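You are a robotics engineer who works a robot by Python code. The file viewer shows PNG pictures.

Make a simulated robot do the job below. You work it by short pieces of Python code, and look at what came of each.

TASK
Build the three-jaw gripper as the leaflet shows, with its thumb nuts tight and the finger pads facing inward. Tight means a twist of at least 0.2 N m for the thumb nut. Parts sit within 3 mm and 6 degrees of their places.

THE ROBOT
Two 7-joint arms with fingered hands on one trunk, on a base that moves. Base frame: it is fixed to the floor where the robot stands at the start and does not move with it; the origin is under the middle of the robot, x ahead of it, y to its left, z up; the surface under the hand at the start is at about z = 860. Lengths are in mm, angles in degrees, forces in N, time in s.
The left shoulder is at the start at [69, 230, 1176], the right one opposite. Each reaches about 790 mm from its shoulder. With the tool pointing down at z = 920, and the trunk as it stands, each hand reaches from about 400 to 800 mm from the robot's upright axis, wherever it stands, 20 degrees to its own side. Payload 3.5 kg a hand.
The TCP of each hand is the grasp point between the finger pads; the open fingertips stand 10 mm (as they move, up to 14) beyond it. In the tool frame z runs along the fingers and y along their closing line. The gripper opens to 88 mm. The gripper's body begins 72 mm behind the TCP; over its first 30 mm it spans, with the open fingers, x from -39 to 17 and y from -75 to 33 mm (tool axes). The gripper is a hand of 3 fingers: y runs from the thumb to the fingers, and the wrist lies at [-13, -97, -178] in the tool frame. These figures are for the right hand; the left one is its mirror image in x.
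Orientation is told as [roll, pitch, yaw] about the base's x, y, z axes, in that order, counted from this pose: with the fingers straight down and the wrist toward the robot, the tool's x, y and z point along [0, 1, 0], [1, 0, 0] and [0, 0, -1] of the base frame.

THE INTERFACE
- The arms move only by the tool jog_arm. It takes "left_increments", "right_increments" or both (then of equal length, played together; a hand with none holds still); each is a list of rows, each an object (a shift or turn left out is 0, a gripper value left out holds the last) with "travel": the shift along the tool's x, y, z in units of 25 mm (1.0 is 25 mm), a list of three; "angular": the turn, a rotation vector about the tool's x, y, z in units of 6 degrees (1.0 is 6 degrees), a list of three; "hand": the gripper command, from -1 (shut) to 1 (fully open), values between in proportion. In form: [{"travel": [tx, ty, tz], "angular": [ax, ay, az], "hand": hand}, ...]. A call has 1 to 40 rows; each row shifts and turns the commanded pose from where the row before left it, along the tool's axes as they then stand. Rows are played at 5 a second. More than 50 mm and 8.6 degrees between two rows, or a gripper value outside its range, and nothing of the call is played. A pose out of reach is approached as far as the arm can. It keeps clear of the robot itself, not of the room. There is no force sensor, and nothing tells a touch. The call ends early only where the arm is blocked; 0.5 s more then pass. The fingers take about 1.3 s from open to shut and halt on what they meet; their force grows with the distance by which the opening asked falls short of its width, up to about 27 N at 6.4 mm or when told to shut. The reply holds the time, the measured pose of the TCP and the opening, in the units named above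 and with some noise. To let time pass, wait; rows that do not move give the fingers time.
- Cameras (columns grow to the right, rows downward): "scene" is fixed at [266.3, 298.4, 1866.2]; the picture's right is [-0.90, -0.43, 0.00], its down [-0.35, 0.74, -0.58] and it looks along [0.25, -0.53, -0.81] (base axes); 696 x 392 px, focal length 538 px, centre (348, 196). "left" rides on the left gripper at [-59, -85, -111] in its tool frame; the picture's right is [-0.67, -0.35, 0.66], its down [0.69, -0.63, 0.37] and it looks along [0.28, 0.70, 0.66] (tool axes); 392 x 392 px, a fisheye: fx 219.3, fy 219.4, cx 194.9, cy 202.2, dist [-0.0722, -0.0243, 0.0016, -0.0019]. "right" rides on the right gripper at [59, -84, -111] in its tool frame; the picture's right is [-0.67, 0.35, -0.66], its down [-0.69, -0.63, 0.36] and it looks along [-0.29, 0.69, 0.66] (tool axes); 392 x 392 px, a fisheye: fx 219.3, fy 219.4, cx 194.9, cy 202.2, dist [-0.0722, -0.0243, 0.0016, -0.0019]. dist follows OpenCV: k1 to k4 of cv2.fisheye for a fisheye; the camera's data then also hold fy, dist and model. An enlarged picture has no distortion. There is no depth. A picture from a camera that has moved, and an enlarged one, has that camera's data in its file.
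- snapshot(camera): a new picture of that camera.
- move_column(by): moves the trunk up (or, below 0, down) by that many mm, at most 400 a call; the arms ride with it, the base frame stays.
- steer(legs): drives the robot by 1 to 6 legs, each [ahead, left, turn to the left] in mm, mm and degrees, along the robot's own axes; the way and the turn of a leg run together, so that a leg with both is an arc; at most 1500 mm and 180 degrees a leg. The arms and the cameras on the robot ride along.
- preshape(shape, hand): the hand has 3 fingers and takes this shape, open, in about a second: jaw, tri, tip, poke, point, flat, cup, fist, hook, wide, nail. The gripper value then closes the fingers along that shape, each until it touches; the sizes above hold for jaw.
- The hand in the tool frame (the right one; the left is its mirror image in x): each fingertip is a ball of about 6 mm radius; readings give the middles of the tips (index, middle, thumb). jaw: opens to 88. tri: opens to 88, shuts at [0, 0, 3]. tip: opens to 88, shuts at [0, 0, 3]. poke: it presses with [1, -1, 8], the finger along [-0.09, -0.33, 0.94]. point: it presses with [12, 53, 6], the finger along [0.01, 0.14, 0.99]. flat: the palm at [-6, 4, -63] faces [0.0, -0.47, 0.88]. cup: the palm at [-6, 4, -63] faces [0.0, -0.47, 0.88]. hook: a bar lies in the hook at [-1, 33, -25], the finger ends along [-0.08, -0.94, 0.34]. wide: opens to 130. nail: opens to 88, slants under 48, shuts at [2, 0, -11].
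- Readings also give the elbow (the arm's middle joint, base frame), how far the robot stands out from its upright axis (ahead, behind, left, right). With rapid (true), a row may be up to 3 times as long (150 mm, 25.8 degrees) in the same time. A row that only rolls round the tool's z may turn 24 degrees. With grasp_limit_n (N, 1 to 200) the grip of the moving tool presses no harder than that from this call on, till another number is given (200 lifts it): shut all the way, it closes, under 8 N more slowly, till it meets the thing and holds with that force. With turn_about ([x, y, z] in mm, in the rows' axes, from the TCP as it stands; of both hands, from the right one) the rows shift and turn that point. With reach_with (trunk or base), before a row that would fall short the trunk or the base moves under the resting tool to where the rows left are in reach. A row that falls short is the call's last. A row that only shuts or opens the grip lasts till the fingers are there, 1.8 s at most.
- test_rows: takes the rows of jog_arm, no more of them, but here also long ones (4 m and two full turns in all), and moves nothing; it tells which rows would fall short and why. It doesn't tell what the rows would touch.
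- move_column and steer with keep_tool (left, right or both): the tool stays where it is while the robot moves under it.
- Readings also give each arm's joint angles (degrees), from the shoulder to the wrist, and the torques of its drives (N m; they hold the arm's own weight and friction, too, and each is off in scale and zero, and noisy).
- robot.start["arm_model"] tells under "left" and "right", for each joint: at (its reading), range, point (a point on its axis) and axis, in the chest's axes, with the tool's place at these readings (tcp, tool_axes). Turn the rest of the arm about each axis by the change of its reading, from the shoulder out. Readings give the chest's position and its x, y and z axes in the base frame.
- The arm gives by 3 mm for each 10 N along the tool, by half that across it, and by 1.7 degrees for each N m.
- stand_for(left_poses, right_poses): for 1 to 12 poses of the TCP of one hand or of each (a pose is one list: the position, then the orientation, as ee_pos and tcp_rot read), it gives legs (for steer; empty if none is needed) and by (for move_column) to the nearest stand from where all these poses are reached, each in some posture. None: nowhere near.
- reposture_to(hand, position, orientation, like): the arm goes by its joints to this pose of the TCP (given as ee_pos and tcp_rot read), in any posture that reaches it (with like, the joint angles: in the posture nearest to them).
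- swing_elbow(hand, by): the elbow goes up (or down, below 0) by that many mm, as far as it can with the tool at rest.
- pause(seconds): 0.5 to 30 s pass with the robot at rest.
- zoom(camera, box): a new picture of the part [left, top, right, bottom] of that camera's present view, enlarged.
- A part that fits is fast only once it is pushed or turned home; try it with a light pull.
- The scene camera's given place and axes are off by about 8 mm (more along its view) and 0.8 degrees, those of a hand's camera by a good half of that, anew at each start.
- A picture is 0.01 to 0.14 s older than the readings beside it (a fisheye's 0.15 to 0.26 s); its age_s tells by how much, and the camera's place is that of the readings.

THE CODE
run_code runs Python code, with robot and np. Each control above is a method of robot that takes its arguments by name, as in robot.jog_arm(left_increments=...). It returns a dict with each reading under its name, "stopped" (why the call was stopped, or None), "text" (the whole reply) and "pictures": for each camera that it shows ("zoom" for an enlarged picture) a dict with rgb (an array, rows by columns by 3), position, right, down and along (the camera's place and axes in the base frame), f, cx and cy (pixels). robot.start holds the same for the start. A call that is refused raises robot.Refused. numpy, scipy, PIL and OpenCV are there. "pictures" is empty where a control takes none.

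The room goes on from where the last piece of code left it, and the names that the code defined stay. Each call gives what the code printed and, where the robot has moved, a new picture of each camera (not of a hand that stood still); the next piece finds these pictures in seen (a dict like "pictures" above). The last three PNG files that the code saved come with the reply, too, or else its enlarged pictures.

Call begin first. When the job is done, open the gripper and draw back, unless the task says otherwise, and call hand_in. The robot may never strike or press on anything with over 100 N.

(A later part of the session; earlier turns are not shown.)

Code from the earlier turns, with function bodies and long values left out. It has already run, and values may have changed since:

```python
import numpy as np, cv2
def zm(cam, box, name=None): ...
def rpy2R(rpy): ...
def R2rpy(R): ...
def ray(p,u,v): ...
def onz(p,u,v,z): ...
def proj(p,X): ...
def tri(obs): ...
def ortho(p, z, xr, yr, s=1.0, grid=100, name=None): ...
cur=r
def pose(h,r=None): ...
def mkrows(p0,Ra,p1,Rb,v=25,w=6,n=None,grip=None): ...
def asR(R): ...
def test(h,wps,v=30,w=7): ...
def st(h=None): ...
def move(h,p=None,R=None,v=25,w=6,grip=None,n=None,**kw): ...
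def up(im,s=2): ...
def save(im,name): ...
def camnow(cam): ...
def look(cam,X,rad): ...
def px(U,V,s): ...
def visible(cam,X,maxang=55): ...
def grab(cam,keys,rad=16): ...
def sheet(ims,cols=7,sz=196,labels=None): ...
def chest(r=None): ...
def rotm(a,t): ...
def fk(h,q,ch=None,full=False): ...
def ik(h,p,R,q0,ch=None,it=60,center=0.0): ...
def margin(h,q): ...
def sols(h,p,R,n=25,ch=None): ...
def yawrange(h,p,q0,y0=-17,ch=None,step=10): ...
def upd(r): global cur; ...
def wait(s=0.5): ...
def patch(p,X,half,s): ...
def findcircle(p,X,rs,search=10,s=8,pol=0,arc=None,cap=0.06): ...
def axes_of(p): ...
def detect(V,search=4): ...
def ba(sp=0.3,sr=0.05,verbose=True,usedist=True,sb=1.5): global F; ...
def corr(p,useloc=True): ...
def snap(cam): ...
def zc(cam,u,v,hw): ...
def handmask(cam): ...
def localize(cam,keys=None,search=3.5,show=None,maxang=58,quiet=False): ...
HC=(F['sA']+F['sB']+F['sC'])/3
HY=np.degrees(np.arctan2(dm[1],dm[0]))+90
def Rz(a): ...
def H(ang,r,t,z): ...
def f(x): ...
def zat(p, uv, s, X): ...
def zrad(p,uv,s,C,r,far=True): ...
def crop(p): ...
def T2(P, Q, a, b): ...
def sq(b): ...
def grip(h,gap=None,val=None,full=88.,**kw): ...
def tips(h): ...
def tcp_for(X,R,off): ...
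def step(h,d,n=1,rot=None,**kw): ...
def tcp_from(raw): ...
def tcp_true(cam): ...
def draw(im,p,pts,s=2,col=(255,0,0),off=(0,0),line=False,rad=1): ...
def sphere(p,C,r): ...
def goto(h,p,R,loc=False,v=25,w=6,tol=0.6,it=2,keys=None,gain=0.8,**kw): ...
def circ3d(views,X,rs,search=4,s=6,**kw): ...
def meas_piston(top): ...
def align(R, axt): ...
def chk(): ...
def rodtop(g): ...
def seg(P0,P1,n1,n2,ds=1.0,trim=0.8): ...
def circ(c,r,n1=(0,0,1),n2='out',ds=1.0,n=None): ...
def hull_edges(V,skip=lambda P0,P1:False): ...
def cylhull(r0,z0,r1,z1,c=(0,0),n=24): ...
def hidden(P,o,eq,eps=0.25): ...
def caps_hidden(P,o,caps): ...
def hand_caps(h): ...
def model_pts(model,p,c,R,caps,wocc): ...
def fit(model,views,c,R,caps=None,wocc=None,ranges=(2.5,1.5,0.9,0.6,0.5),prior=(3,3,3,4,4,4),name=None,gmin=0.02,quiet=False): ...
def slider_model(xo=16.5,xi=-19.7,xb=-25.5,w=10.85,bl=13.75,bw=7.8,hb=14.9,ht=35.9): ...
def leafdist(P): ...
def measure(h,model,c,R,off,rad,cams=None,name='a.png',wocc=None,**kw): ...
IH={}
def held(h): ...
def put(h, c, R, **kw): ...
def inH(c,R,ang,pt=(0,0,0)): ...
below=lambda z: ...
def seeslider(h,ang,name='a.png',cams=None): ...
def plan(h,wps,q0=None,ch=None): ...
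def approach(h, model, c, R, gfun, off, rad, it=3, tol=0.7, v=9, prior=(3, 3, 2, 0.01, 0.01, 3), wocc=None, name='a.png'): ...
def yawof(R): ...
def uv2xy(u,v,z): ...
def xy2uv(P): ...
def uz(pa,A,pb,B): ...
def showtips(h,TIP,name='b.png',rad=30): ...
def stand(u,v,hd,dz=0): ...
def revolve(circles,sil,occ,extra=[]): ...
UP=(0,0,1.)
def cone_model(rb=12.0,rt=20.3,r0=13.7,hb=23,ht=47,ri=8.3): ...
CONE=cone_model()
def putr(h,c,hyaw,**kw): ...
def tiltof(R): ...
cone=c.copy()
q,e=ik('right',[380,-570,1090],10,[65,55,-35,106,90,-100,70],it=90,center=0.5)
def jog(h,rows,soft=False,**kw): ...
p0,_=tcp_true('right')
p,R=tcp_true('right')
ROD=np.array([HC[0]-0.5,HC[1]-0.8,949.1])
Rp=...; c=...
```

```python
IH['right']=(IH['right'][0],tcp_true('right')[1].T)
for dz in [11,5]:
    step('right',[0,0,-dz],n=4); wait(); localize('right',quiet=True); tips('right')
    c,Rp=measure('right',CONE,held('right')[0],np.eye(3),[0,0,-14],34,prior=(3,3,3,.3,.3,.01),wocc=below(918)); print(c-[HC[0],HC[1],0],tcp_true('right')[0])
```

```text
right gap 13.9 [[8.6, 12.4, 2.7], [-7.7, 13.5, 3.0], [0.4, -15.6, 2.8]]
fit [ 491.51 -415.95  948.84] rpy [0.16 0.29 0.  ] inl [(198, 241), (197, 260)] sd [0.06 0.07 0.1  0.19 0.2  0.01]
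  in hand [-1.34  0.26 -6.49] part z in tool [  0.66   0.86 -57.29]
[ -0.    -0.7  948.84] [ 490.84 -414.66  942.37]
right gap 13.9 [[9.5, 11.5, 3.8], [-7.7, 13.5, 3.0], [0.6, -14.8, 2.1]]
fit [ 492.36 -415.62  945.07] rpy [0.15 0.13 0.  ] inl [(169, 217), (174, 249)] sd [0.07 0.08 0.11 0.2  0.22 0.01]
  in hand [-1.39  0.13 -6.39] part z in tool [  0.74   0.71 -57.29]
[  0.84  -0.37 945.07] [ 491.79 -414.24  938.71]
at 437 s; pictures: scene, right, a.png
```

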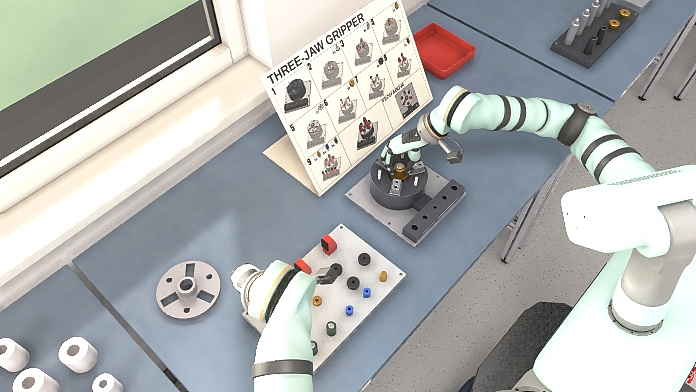

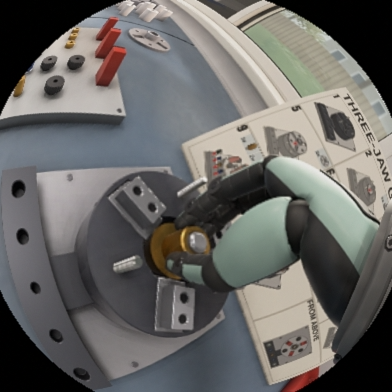

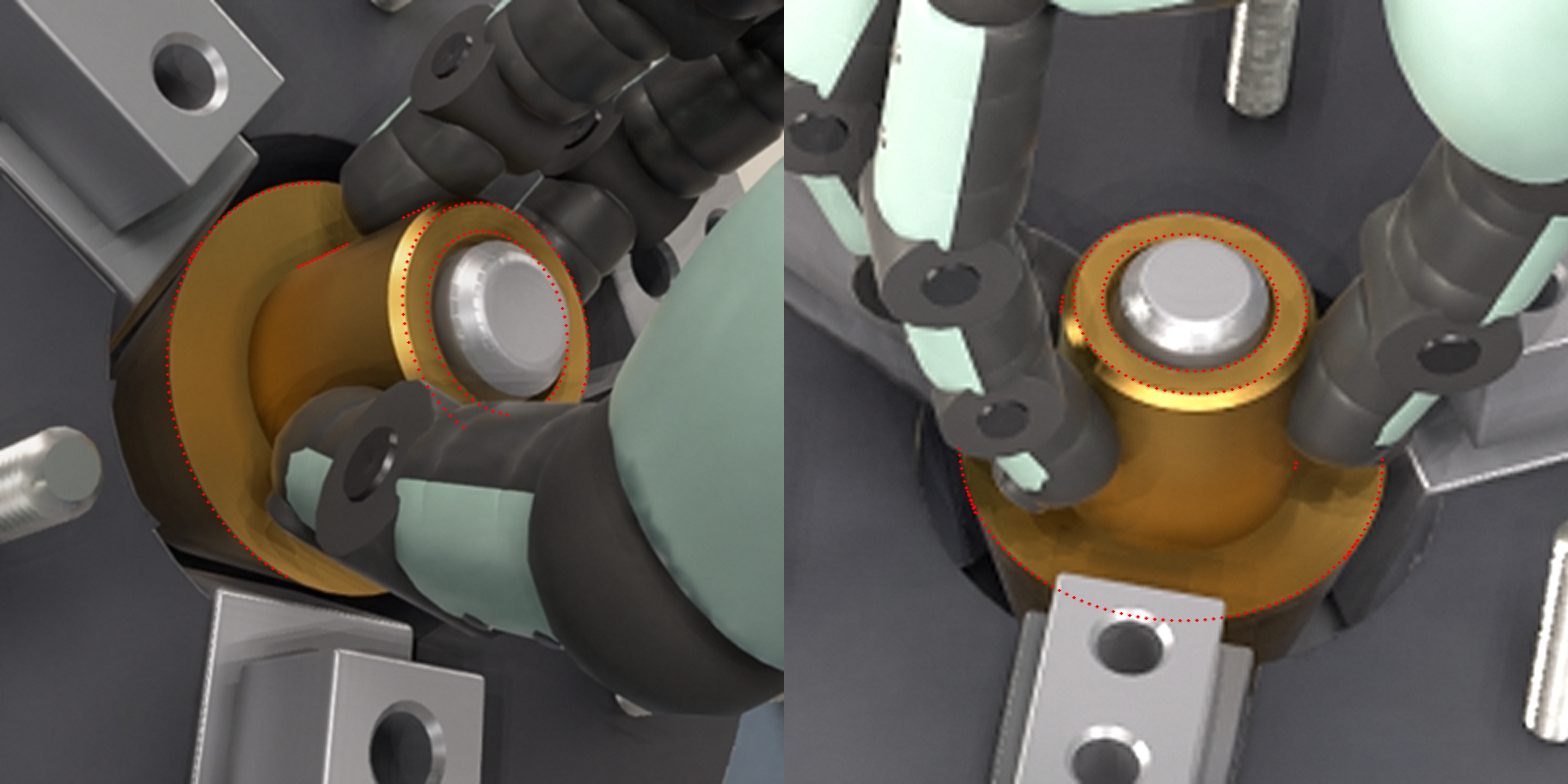

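```python
step('right',[-0.5,0,-2],n=2); wait(); localize('right',quiet=True)
c,Rp=measure('right',CONE,held('right')[0],np.eye(3),[0,0,-14],34,prior=(3,3,3,.3,.3,.01),wocc=below(918),name=None); print(c-[HC[0],HC[1],0],tcp_true('right')[0])
grip('right',28); step('right',[0,0,25],n=4); goto('right',[455,-460,1010],0,it=1,loc=True)
vs=[look('right',[HC[0],HC[1],930],45),look('scene',[HC[0],HC[1],930],50)]
c,Rp=fit(CONE,vs,[HC[0],HC[1],944],np.eye(3),caps=hand_caps('right'),prior=(3,3,3,.3,.3,.01),wocc=below(918),name='a.png'); print(c-[HC[0],HC[1],0])
for an in (0,120,-120): seeslider('right',an,name=None)
save(up(look('scene',[HC[0],HC[1],925],70)['rgb']),'b.png')
```

```text
fit [ 491.28 -415.32  944.91] rpy [0.04 0.01 0.  ] inl [(168, 215), (200, 248)] sd [0.07 0.07 0.1  0.2  0.22 0.01]
  in hand [-1.6   0.21 -7.2 ] part z in tool [  0.79   0.83 -57.29]
[ -0.24  -0.08 944.91] [ 490.59 -413.76  937.73]
right gap 28.8 [[8.4, 20.0, 4.4], [-7.0, 24.5, 2.6], [-0.1, -19.7, 3.4]]
right at [ 452.28 -460.03 1008.97] [-0.   -0.33 -0.29] err [-2.72 -0.03 -1.03] q [79.8, 64.8, -40.5, 113.3, 100.3, -101.8, 77.1]
fit [ 490.86 -415.06  945.17] rpy [-0.22 -0.07  0.  ] inl [(277, 346), (300, 350)] sd [0.06 0.06 0.09 0.16 0.15 0.01]
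[ -0.65   0.19 945.17]
fit [ 530.81 -426.8   936.88] rpy [ -0.11  -0.67 -15.99] inl [(198, 256), (172, 248)] sd [0.07 0.06 0.09 0.29 0.32 0.22]
slider 0 (array([ 40.96,  -0.02, 936.88]), array([-0.11, -0.67,  0.37]))
fit [ 481.85 -375.57  937.14] rpy [  0.08   0.54 104.11] inl [(188, 248), (183, 259)] sd [0.06 0.06 0.1  0.27 0.28 0.21]
slider 120 (array([ 40.84,   0.03, 937.14]), array([0.08, 0.54, 0.47]))
fit [ 461.65 -443.93  936.54] rpy [   0.32   -0.53 -136.47] inl [(207, 257), (169, 247)] sd [0.07 0.09 0.16 0.34 0.29 0.27]
slider -120 (array([ 41.41,   0.15, 936.54]), array([ 0.32, -0.53, -0.11]))
at 443 s; pictures: scene, right, a.png, b.png
```

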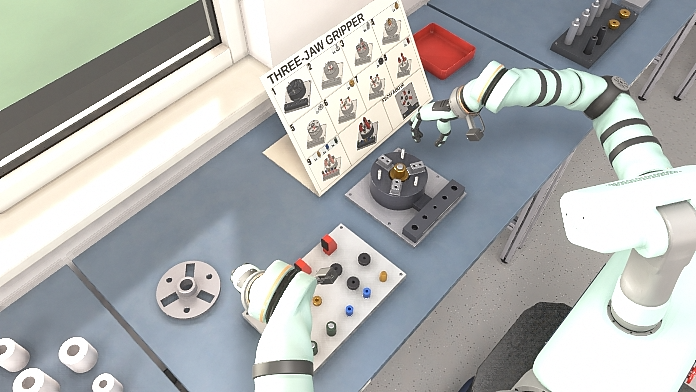

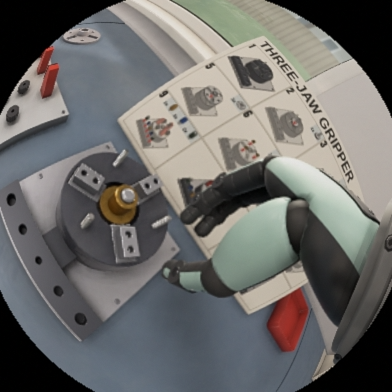

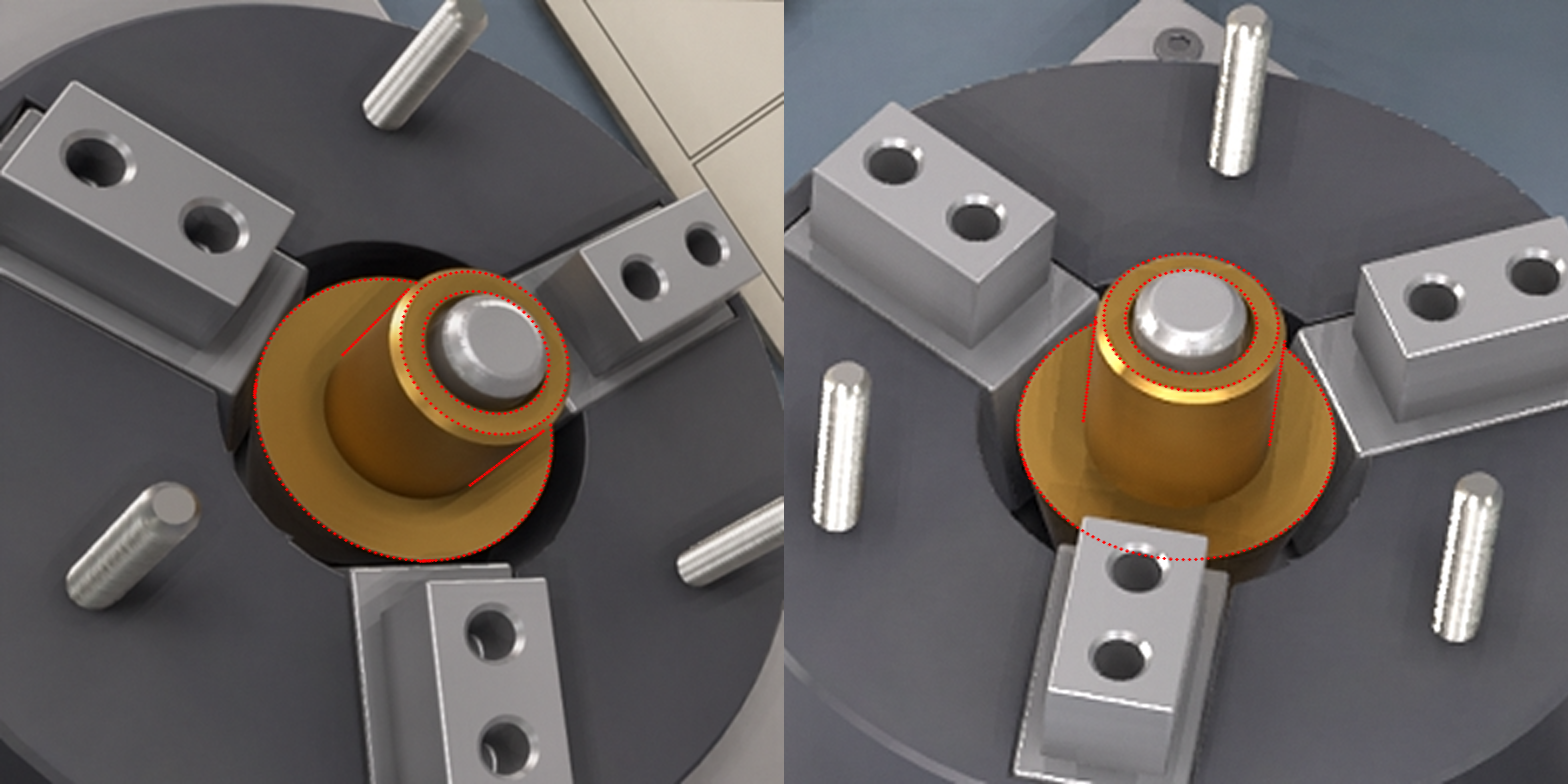

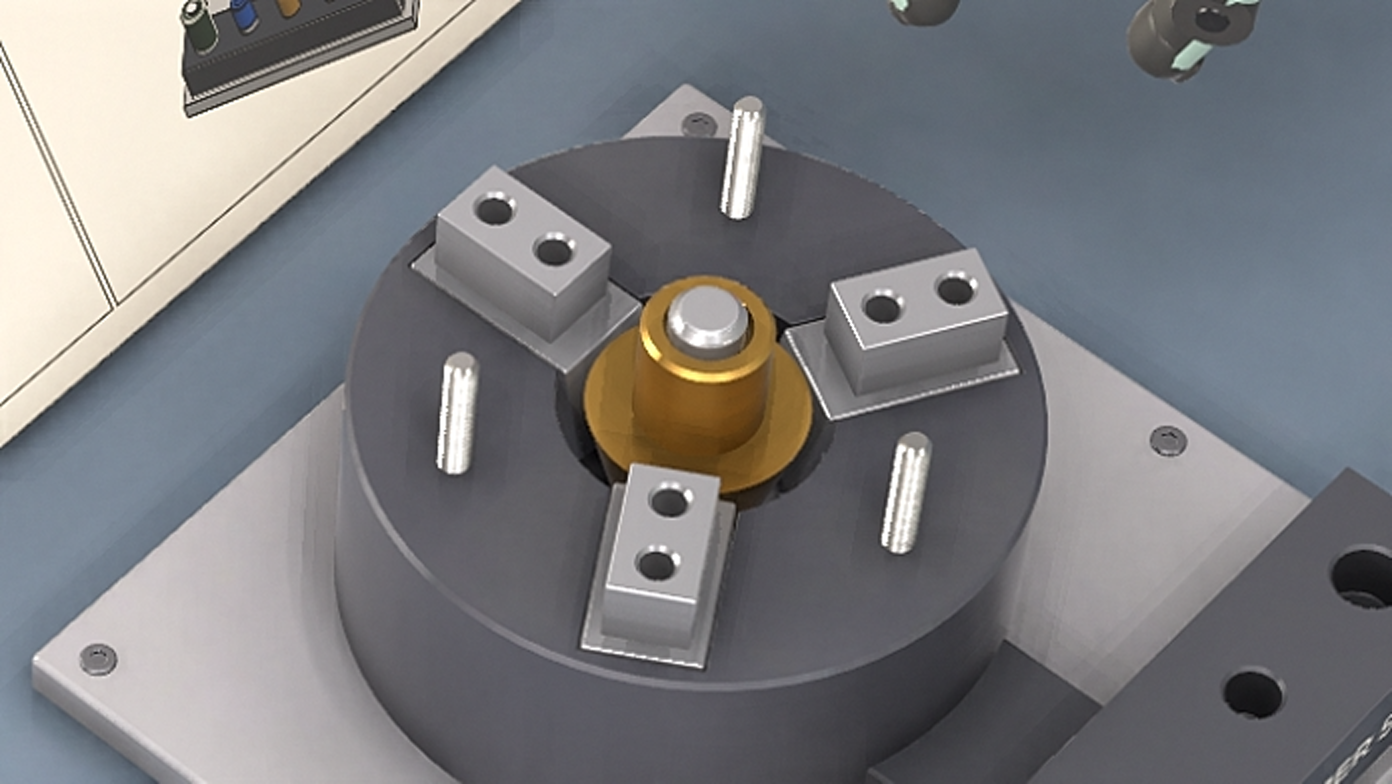

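```python
goto('right',[420,-580,1030],20,it=1)
grip('left',56)
goto('left',[740,60,960],-17,it=1); wait()
cov=np.array([766,2,875.])
a=look('left',cov,62); b=look('scene',cov,72)
save(up(a['rgb'],2.5),'a.png'); save(up(crop(b),2.5),'b.png'); print(cur['chest position'])
```

```text
right at [ 423.32 -577.85 1030.47] [ 0.24  0.06 20.06] err [3.32 2.15 0.47] q [66.5, 76.6, -24.0, 99.4, 120.5, -94.8, 28.7]
left gap 54.5 [[-7.0, 34.4, 2.3], [7.7, 33.6, 2.6], [0.1, -34.6, 2.5]]
left at [738.7   61.03 962.65] [  0.04  -0.27 -16.86] err [-1.3   1.03  2.65] q [81.2, 75.9, -57.5, 72.1, 100.5, -70.6, 37.0]
[16.1, -149.6, 1084.7]
at 448 s; pictures: scene, right, left, a.png, b.png
```

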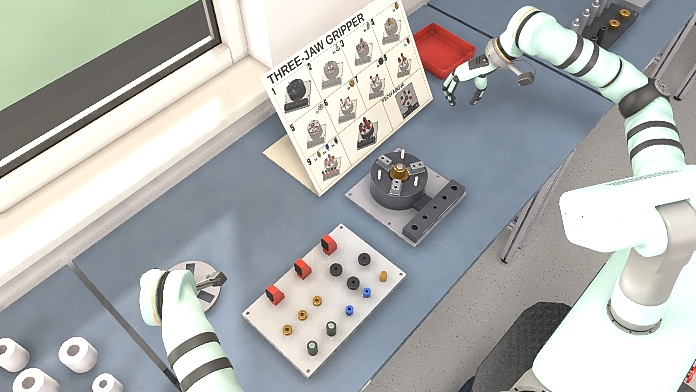

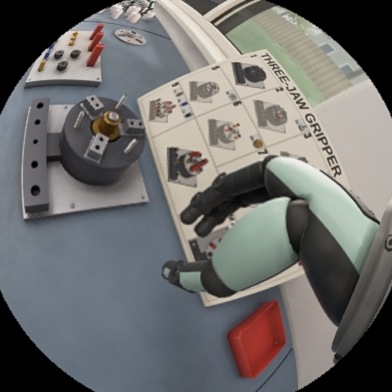

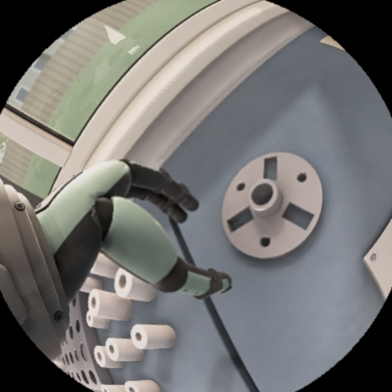

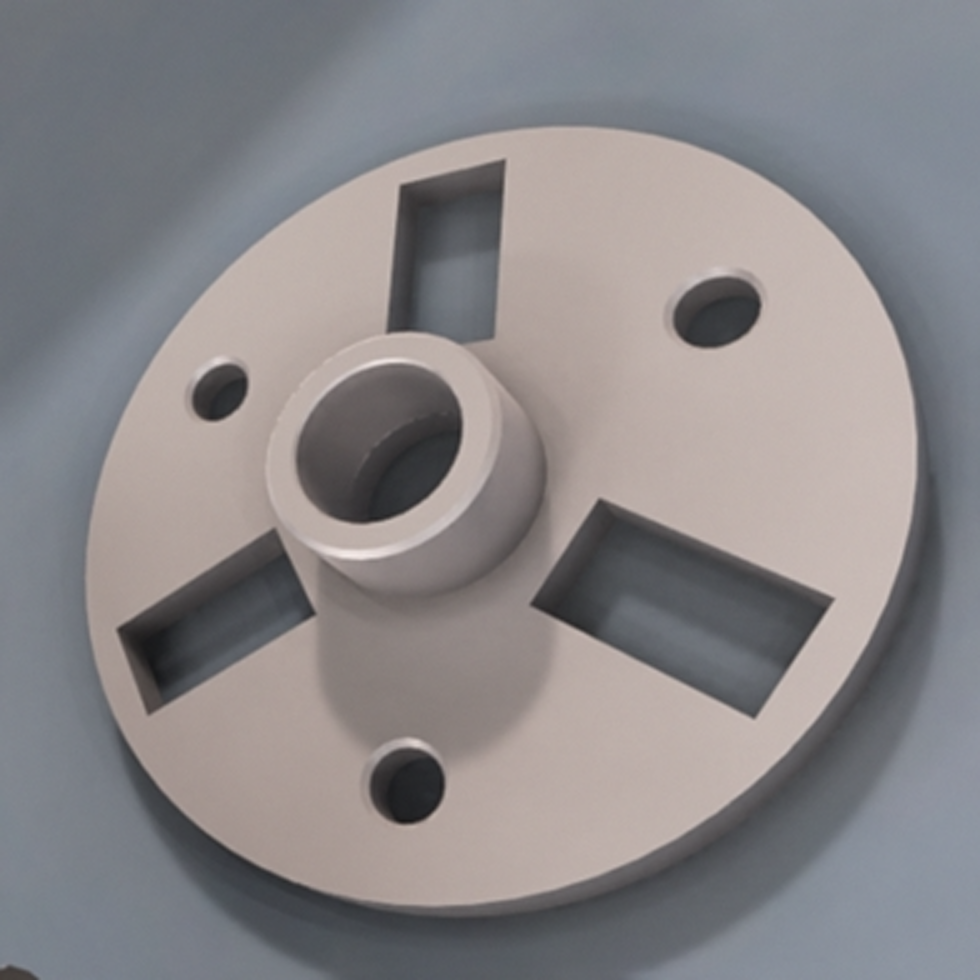

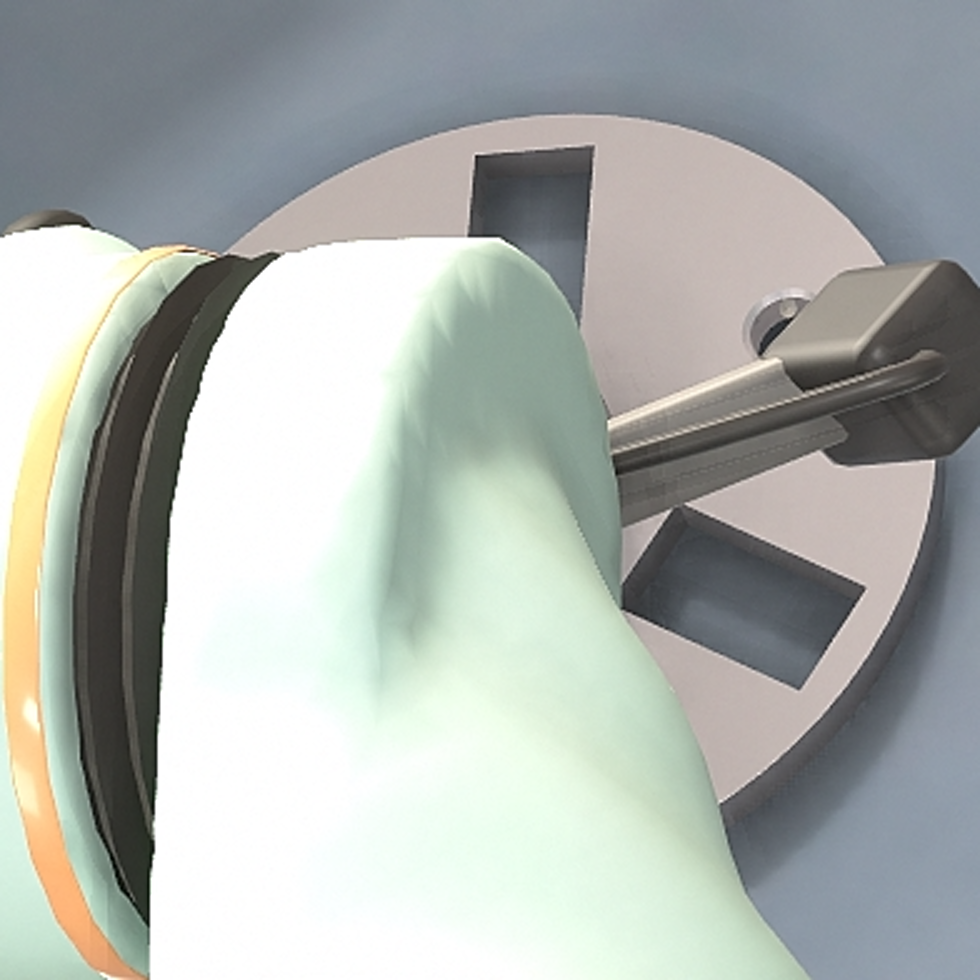

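```python
hs=[(226,389),(716,308),(405,781)]
for z in [865,867,869,871]:
    Pn=np.array([onz(a,*px(*h_,2.5),z) for h_ in hs]); cc=Pn.mean(0); print(z,cc,np.linalg.norm(Pn-cc,axis=1))
z=868.5; Pn=np.array([onz(a,*px(*h_,2.5),z) for h_ in hs]); cc=Pn.mean(0); an=np.degrees(np.arctan2((Pn-cc)[:,1],(Pn-cc)[:,0])); print(an)
cy=np.mean((an-60+60)%120)-60; print('slot yaw',cy)
for uv in [(400,185),(506,158),(494,339),(601,498),(835,599),(755,718),(530,603),(118,629),(148,715),(316,614),(276,528),(570,127),(917,440),(86,570),(440,905)]:
    X=onz(a,*px(*uv,2.5),z)-cc; k=np.round((np.degrees(np.arctan2(X[1],X[0]))-cy)/120); print(uv,Rz(-cy-120*k)@X,np.linalg.norm(X).round(1))
print('hub',zat(a,(380,443),2.5,cc))
zh=zat(a,(380,443),2.5,cc)[0]
print([np.linalg.norm((onz(a,*px(*uv,2.5),zh)-cc)[:2]).round(2) for uv in [(294,460),(410,358),(468,420),(410,331),(492,420),(502,420),(360,560),(360,551)]])
print([np.linalg.norm((onz(a,*px(*uv,2.5),z)-onz(a,*px(*hs[2],2.5),z))).round(2) for uv in [(362,785),(370,785),(446,785),(408,738),(408,747),(408,825)]])
print('thick',zat(a,(418,204),2.5,onz(a,*px(400,185,2.5),z)),zat(a,(613,518),2.5,onz(a,*px(601,498,2.5),z)))
```

```text
865 [770.27  -1.61 865.  ] [46.13 46.73 46.94]
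867 [768.99  -1.31 867.  ] [45.68 46.28 46.49]
869 [767.71  -1.01 869.  ] [45.24 45.83 46.04]
871 [766.44  -0.71 871.  ] [44.8  45.39 45.59]
[   1.24 -118.03  120.97]
slot yaw -58.60743993357843
(400, 185) [57.23 10.05  0.  ] 58.1
(506, 158) [57.51 -8.    0.  ] 58.1
(494, 339) [24.15 -8.11  0.  ] 25.5
(601, 498) [23.89  8.74  0.  ] 25.4
(835, 599) [56.88  8.73  0.  ] 57.5
(755, 718) [56.89 -9.1   0.  ] 57.6
(530, 603) [23.7  -9.11  0.  ] 25.4
(118, 629) [57.89 -8.71  0.  ] 58.5
(148, 715) [58.02  8.94  0.  ] 58.7
(316, 614) [24.91  8.83  0.  ] 26.4
(276, 528) [24.93 -8.86  0.  ] 26.5
(570, 127) [ 60.48 -17.97   0.  ] 63.1
(917, 440) [54.45 31.29  0.  ] 62.8
(86, 570) [ 59.92 -23.16   0.  ] 64.2
(440, 905) [ 36.9  -51.67   0.  ] 63.5
hub (np.float64(885.9362768129402), np.float64(0.3713647055568794))
[np.float64(14.05), np.float64(13.51), np.float64(12.77), np.float64(17.94), np.float64(16.12), np.float64(17.5), np.float64(18.57), np.float64(17.2)]
[np.float64(6.56), np.float64(5.33), np.float64(6.07), np.float64(6.35), np.float64(5.01), np.float64(6.39)]
thick (np.float64(861.7106046683623), np.float64(0.2435677834053094)) (np.float64(861.863412033386), np.float64(0.6425055718767838))
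at 448 s; pictures: none, as the robot has not moved
```

```python
def cover_model(R=63.5,t=6.5,hh=18.0,ro=18.0,ri=13.85,w=8.85,r0=24.3,r1=57.4):
    E=[circ((0,0,0),R,UP,'out',ds=1.5),circ((0,0,hh),ro-1,UP,UP),circ((0,0,hh),ri,UP,UP)]
    for k in range(3):
        Q=Rz(120*k); cs=[Q@np.array(v) for v in [(r0,-w,0),(r1,-w,0),(r1,w,0),(r0,w,0)]]
        E+=[seg(cs[i],cs[(i+1)%4],UP,UP,ds=0.8) for i in range(4)]
        E.append(circ(Rz(120*k+60)@np.array([46,0,0.]),6.3,UP,UP))
    return dict(E=np.vstack(E),sil=[(0,0,ro,0,ro,hh-1)],occ=[cylhull(ro,0,ro,hh-0.8)])
COV=cover_model()
c,Rp=fit(COV,[a],[768.2,-1.1,868],Rz(-58.7),caps=hand_caps('left'),prior=(3,3,2,.01,.01,3),name='a.png')
cov=c.copy(); covR=Rp.copy()
for pk,pl in [(-93.7,-51.4),(-23.7,-101.4),(-23.7,18.6)]:
    print(pk,pl); plan('left',[(cov+[0,0,15],pk),(cov+[-60,-40,130],pk),([HC[0],HC[1],1000],pl),([HC[0],HC[1],943],pl)])
```

```text
fit [768.47  -0.55 868.86] rpy [  0.   -0.  -58.3] inl [(739, 958)] sd [0.06 0.03 0.09 0.01 0.01 0.05]
-93.7 -51.4
[768.  -1. 884.] [  0.   0. -94.] [  92.   40.  -19.    3.  110. -115.  -58.] err 80.8 margin 1 elbow [ 446.   63. 1098.]
[708. -41. 999.] [  0.   0. -94.] [  98.   40.   -2.   14.  103. -128.  -36.] err 0.0 margin 12 elbow [ 444.   58. 1131.]
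[ 492. -415. 1000.] [  0.   0. -51.] [ 99.  19. -52.  76.  87. -96.  68.] err 0.0 margin 42 elbow [ 422.  -60. 1087.]
[ 492. -415.  943.] [  0.   0. -51.] [ 96.  21. -60.  79.  83. -87.  68.] err 0.0 margin 44 elbow [ 425.  -49. 1070.]
-23.7 -101.4
[768.  -1. 884.] [  0.   0. -24.] [ 74.  56. -44.  57.  89. -70.  25.] err 0.0 margin 55 elbow [ 422.  164. 1039.]
[708. -41. 999.] [  0.   0. -24.] [ 79.  63. -39.  78.  94. -91.  49.] err 0.0 margin 66 elbow [ 418.  184. 1079.]
[ 492. -415. 1000.] [   0.    0. -101.] [ 99.  16. -43.  57. 114. -94.   1.] err 0.0 margin 39 elbow [ 416.  -74. 1082.]
[ 492. -415.  943.] [   0.    0. -101.] [ 93.  16. -47.  59. 110. -88.  -3.] err 0.0 margin 39 elbow [ 416.  -65. 1051.]
-23.7 18.6
[768.  -1. 884.] [  0.   0. -24.] [ 74.  56. -44.  57.  89. -70.  25.] err 0.0 margin 55 elbow [ 422.  164. 1039.]
[708. -41. 999.] [  0.   0. -24.] [ 79.  63. -39.  78.  94. -91.  49.] err 0.0 margin 66 elbow [ 418.  184. 1079.]
[ 492. -415. 1000.] [ 0.  0. 19.] [ 125.    5.  -87.   50.  119. -119.  143.] err 0.0 margin 28 elbow [ 348. -151. 1180.]
[ 492. -415.  943.] [ 0.  0. 19.] [ 120.    4.  -89.   52.  113. -114.  145.] err 0.0 margin 27 elbow [ 357. -151. 1151.]
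at 448 s; pictures: a.png
```

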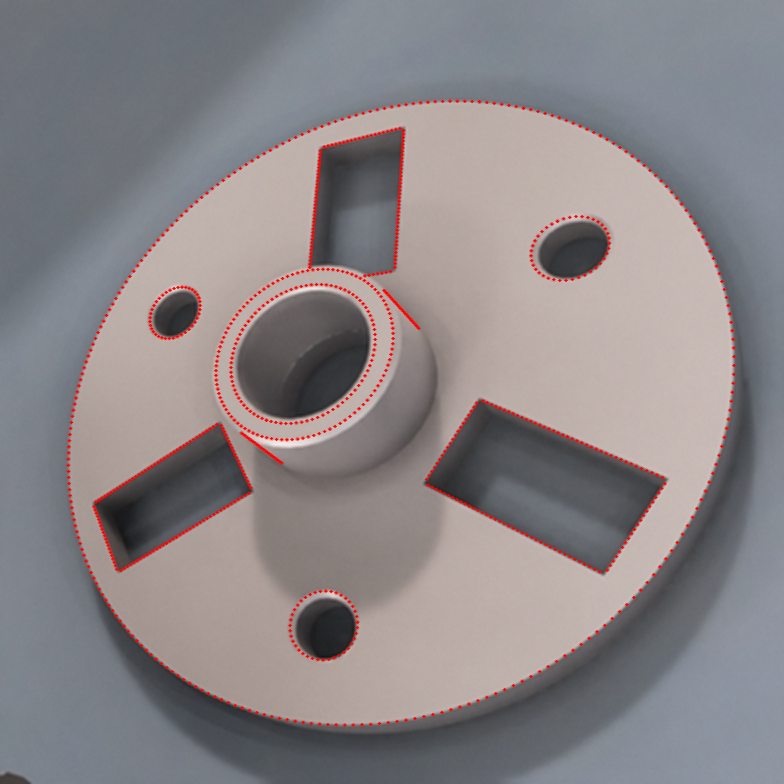

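```python
grip('left',54)
goto('left',cov+[0,0,55],-23.3,it=1,v=15); wait()
c,Rp=fit(COV,[look('left',cov,62)],cov,covR,caps=hand_caps('left'),prior=(3,3,2,.01,.01,3),ranges=(3.5,2,1.2,.8,.5))
c,Rp=approach('left',COV,c,Rp,lambda c,R:(tcp_for(c+[0,0,18-6.5],yawof(R)+35,[0,0.2,3]),asR(yawof(R)+35)),[0,0,4],60,prior=(3,3,2,.01,.01,3))
p0,_=tcp_true('left')
grip('left',val=-1,grasp_limit_n=18); wait(); tips('left')
step('left',[0,0,10],n=3); wait(); tips('left')
p,R=tcp_true('left'); c,Rp=measure('left',COV,c+(p-p0),Rp,[0,0,4],60,cams=['left'],name='b.png',ranges=(3.5,2,1.2,.8,.5))
```

```text
left gap 54.0 [[-6.6, 33.4, 3.6], [6.9, 33.3, 2.5], [0.0, -34.6, 2.6]]
left at [769.35  -0.4  923.19] [  0.21   0.5  -23.08] err [ 0.88  0.15 -0.66] q [84.1, 62.4, -59.9, 58.0, 99.5, -67.2, 27.3]
fit [768.56   0.51 867.02] rpy [  0.     0.   -58.48] inl [(598, 812)] sd [0.05 0.03 0.09 0.01 0.01 0.06]
  approach err [ -0.8    0.94 -41.4 ]
  approach err [-1.22  1.1   1.6 ]
  approach err [ 0.26 -0.6   0.46]
  approach err [ 0.07 -0.01 -0.36]
  part [768.6    0.07 866.85] [  0.     0.   -58.33] [(531, 726)]
left gap 30.4 [[-7.2, 20.1, 2.8], [6.4, 20.3, 2.3], [0.4, -21.7, 1.9]]
left gap 28.6 [[-7.2, 20.1, 2.8], [7.5, 18.7, 2.7], [0.4, -21.7, 1.9]]
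left gap 27.5 [[-8.9, 19.9, 2.4], [7.2, 19.4, 2.0], [0.4, -21.7, 1.9]]
fit [768.36   1.13 876.53] rpy [  0.18   0.2  -59.39] inl [(511, 651)] sd [0.07 0.04 0.1  0.12 0.13 0.07]
  in hand [ 0.41 -0.3  14.93] part z in tool [ -0.44  -0.13 -57.3 ]
at 459 s; pictures: scene, left, a.png, b.png
```

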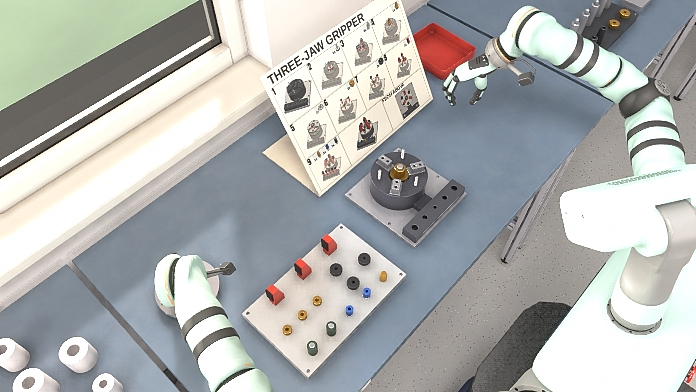

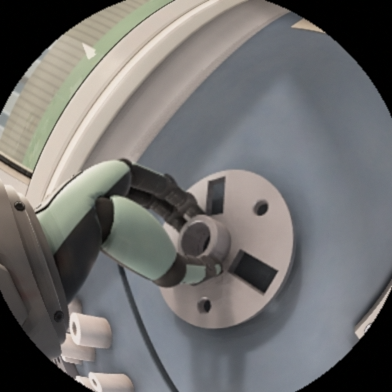

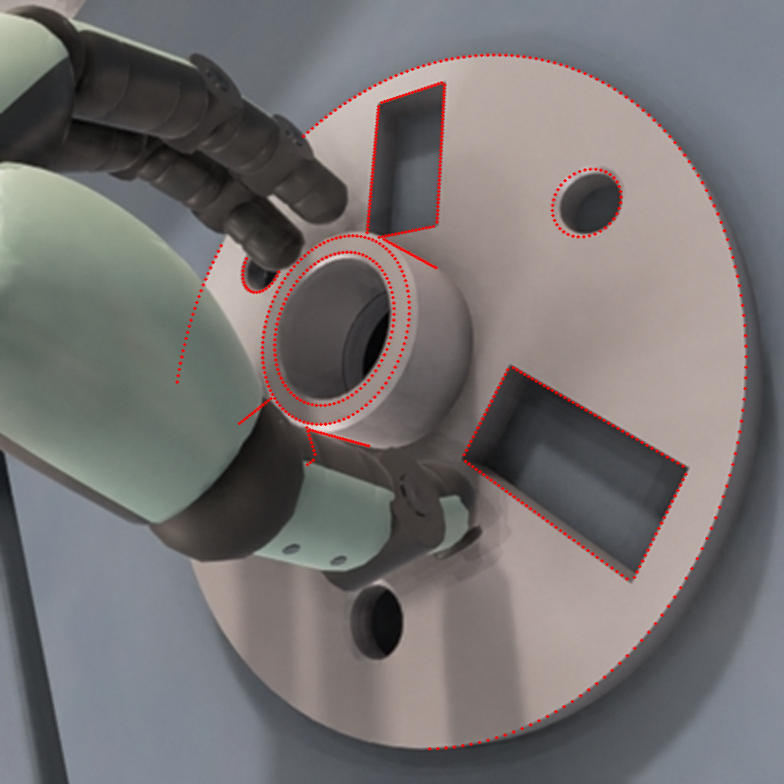

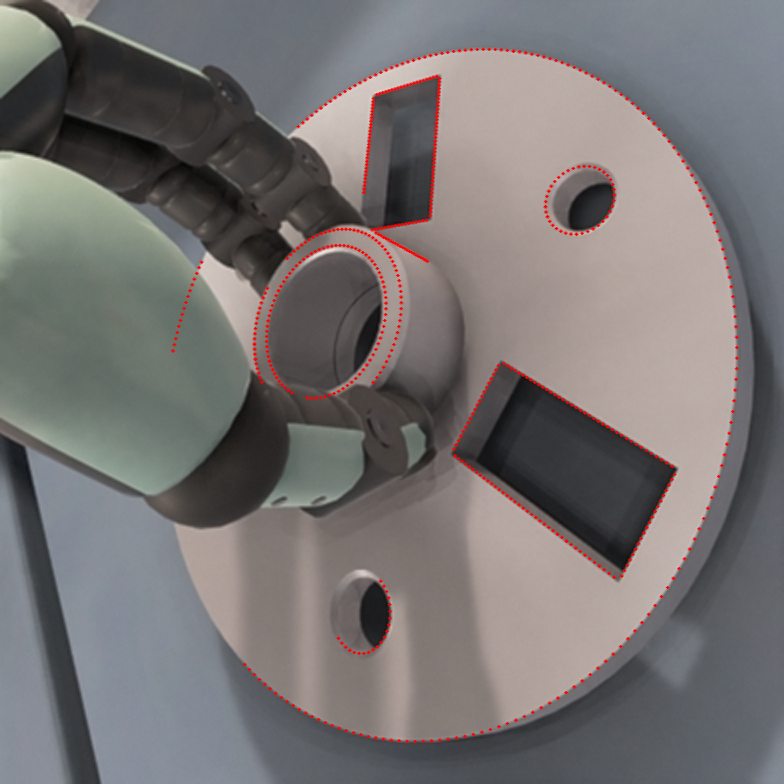

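```python
goto('left',[745,-50,893],-50,v=10,w=4,it=1); wait(); tips('left')
c,Rp=measure('left',COV,*held('left'),[0,0,4],60,cams=['left'],name=None,ranges=(3.5,2,1.2,.8,.5))
OBS2=([415,-505,990],15)
goto('right',*OBS2,it=1); wait(1); localize('right')
c,Rp=measure('left',COV,*held('left'),[0,0,4],60,cams=['left'],name='b.png',ranges=(3.5,2,1.2,.8,.5))
print(test('left',[([700,-70,1000],-55),([560,-220,1000],-80),([HC[0],HC[1],1000],-101.4),([HC[0],HC[1],943],-101.4)]))
```

```text
left at [744.3  -52.08 893.47] [ -0.12  -0.32 -50.25] err [-0.7  -2.08  0.47] q [79.1, 56.4, -51.4, 54.5, 111.8, -69.8, -4.6]
left gap 27.5 [[-6.6, 19.6, 3.4], [7.2, 19.4, 2.0], [0.4, -21.7, 1.9]]
fit [744.15 -51.74 878.62] rpy [  0.55  -0.19 -84.63] inl [(506, 654)] sd [0.06 0.05 0.1  0.1  0.14 0.07]
  in hand [ 0.23 -0.44 14.95] part z in tool [ -0.48  -0.13 -57.3 ]
right at [ 415.37 -504.87  987.89] [ 0.01  0.07 15.32] err [ 0.37  0.13 -2.11] q [63.7, 72.9, -28.1, 114.9, 106.5, -90.5, 47.7]
loc right ['NL', 'NR', 'm1', 'm2', 'm3', 'm4', 'm5', 'sA', 'sB', 'TFR'] rot [0.06 0.02 0.01] shift [-1.46  1.48  1.18] res 0.1
fit [744.26 -51.56 878.5 ] rpy [  0.56  -0.24 -84.61] inl [(505, 654)] sd [0.06 0.05 0.1  0.1  0.14 0.07]
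  in hand [ 0.24 -0.42 14.97] part z in tool [ -0.47  -0.17 -57.3 ]
every row is in reach
left fingertips at the last pose, as now bent (base frame): [[482.0, -434.0, 939.0], [497.0, -436.0, 939.0], [497.0, -394.0, 940.0]]
at 464 s; pictures: scene, right, left, b.png
```

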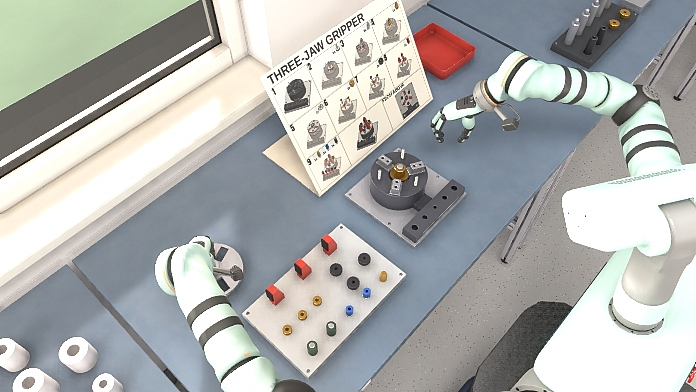

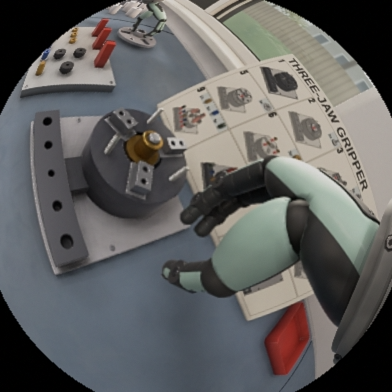

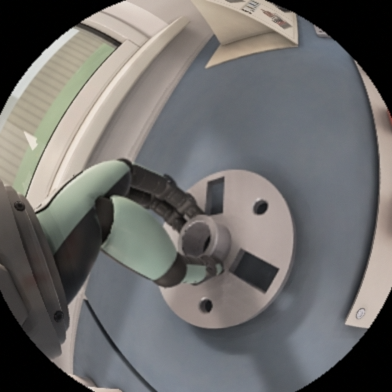

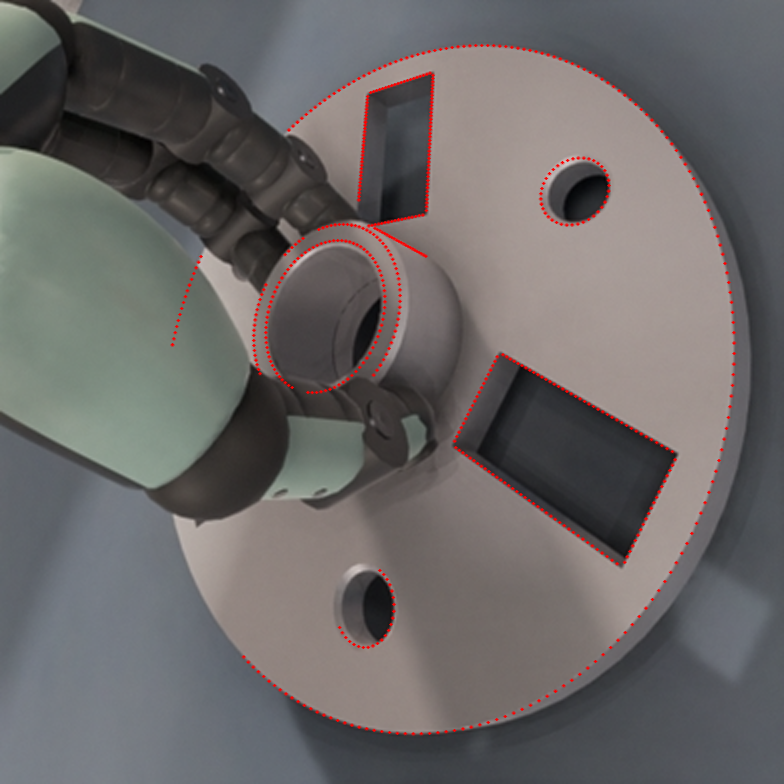

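```python
OBS2=([400,-540,980],20)
goto('right',*OBS2,it=1)
goto('left',[730,-60,995],-55,v=12,w=4,it=1); tips('left')
goto('left',[560,-220,995],-80,v=14,w=4,it=1); tips('left')
CR=Rz(HY-120)
put('left',[HC[0],HC[1],978],CR,v=12,w=4,it=1,loc=True); tips('left'); localize('right')
c,Rp=measure('left',COV,*held('left'),[0,0,4],64,cams=['left','right'],ranges=(3.5,2,1.2,.8,.5)); print(inH(c,Rp,-120))
```

```text
right at [ 401.16 -539.73  980.09] [-0.3   0.01 19.64] err [1.16 0.27 0.09] q [56.1, 77.1, -22.5, 112.9, 110.7, -86.5, 34.4]
left at [729.39 -58.37 995.43] [  0.24   0.09 -54.62] err [-0.61  1.63  0.43] q [88.0, 59.0, -49.7, 55.9, 118.4, -84.0, 0.6]
left gap 27.5 [[-6.6, 19.6, 3.4], [7.2, 19.4, 2.0], [0.4, -21.7, 1.9]]
left at [ 558.81 -221.19  996.1 ] [  0.26   0.05 -80.07] err [-1.19 -1.19  1.1 ] q [90.4, 55.9, -54.0, 90.8, 119.2, -80.8, 14.1]
left gap 26.8 [[-7.6, 19.7, 2.2], [6.0, 19.5, 2.9], [0.2, -21.9, 2.0]]
left at [ 490.05 -414.09  991.56] [  -0.7     0.05 -101.96] err [-1.25  1.58 -1.42] q [101.9, 21.1, -56.3, 59.1, 122.9, -84.9, -3.0]
left gap 26.1 [[-5.7, 19.0, 2.3], [7.0, 18.7, 3.1], [-2.6, -22.1, 3.1]]
loc right ['FR', 'NL', 'NR', 'm1', 'm2', 'm3', 'm4', 'm5'] rot [ 0.02 -0.04 -0.03] shift [-0.18  0.55  0.8 ] res 0.08
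fit [ 489.81 -412.54  976.82] rpy [   0.09    0.21 -135.16] inl [(380, 647), (462, 719)] sd [0.04 0.04 0.04 0.05 0.06 0.07]
  in hand [-0.38 -1.45 14.74] part z in tool [ -0.89   0.08 -57.29]
(array([ -0.63,  -3.13, 976.82]), array([0.09, 0.21, 1.2 ]))
at 476 s; pictures: scene, right, left, a.png
```

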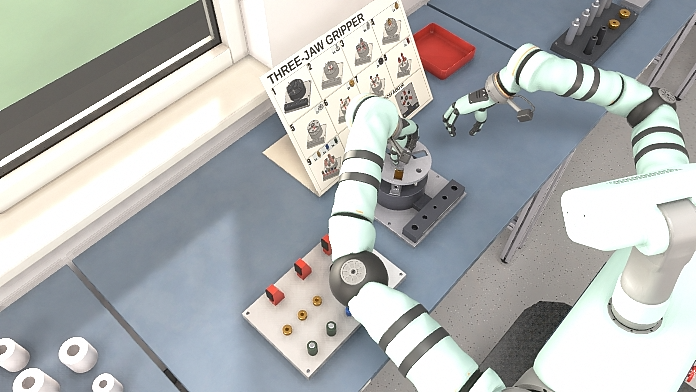

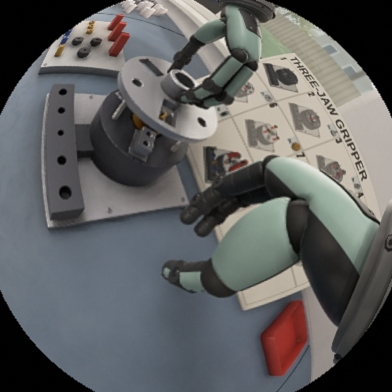

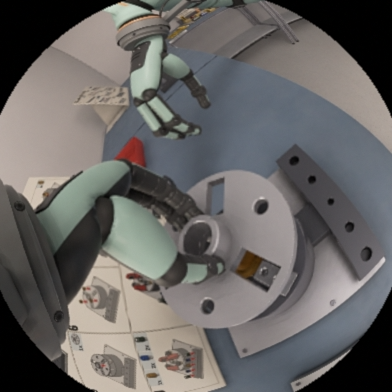

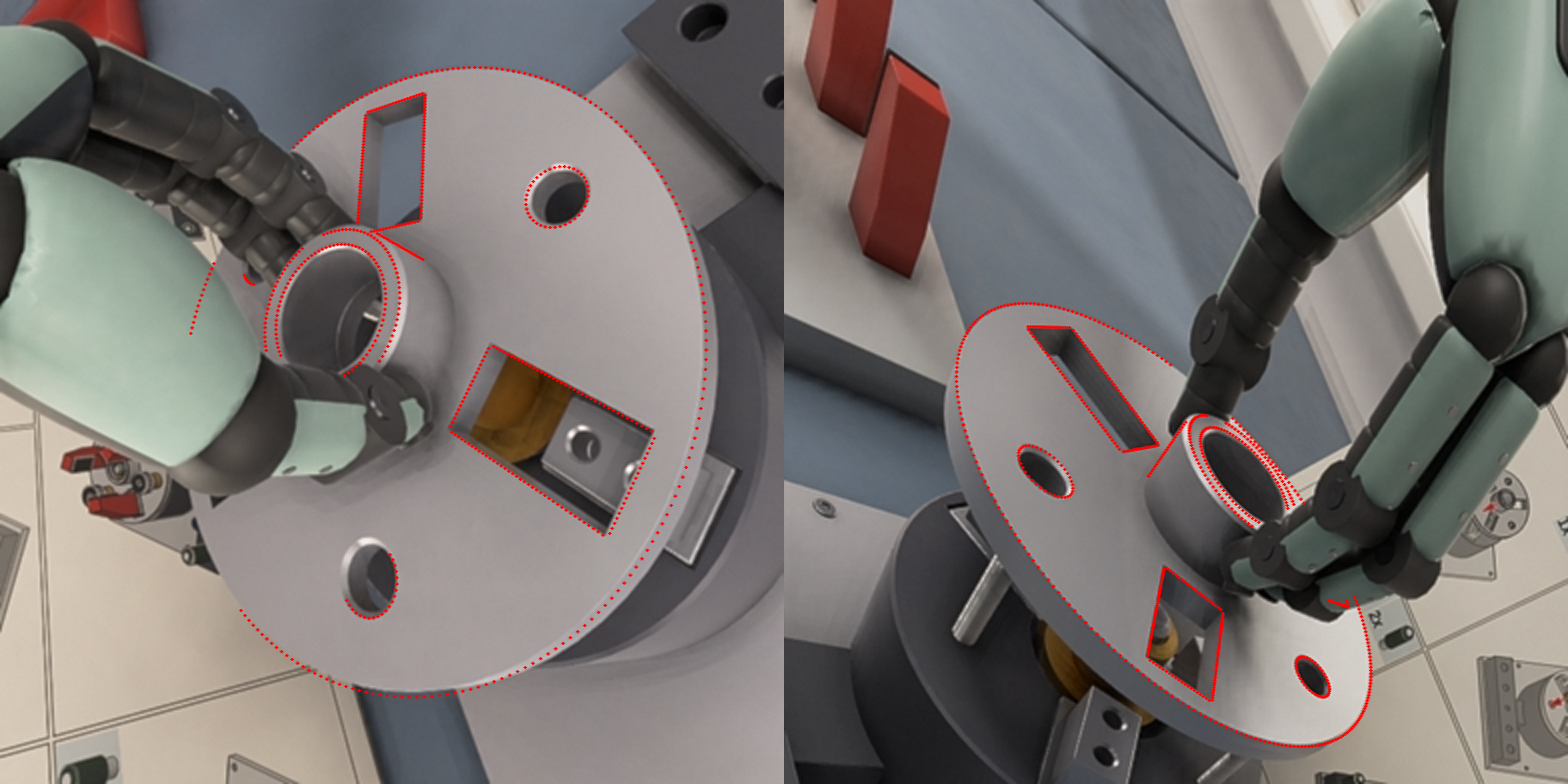

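```python
COV2=dict(COV); COV2['E']=COV['E'][np.linalg.norm(COV['E'][:,:2],axis=1)<62]
c,Rp=measure('left',COV2,*held('left'),[0,0,4],60,cams=['left','right'],name=None); print(inH(c,Rp,-120))
put('left',[HC[0]-0.2,HC[1],961],CR,v=5,it=3,tol=0.5,loc=True); tips('left'); localize('right',quiet=True)
c,Rp=measure('left',COV2,*held('left'),[0,0,0],60,cams=['left','right']); print(inH(c,Rp,-120))
```

```text
fit [ 489.59 -412.62  976.94] rpy [   0.2     0.11 -135.34] inl [(296, 455), (350, 493)] sd [0.05 0.05 0.05 0.08 0.12 0.08]
  in hand [-0.58 -1.33 14.62] part z in tool [ -0.92  -0.06 -57.29]
(array([ -0.42,  -3.23, 976.94]), array([0.2 , 0.11, 1.02]))
left at [ 491.44 -416.78  975.88] [  -0.83    0.25 -102.97] err [-0.37 -0.04  0.27] q [100.7, 19.8, -56.2, 57.5, 122.3, -84.5, -5.4]
left gap 26.4 [[-6.7, 19.8, 3.6], [7.0, 18.7, 3.1], [-0.4, -22.1, 2.3]]
fit [ 491.35 -415.41  961.37] rpy [   0.01    0.33 -138.2 ] inl [(302, 466), (354, 499)] sd [0.05 0.05 0.05 0.08 0.13 0.08]
  in hand [-0.18 -1.26 14.53] part z in tool [ -1.03   0.01 -57.29]
(array([  0.23,   0.01, 961.37]), array([ 0.01,  0.33, -1.84]))
at 478 s; pictures: scene, left, a.png
```

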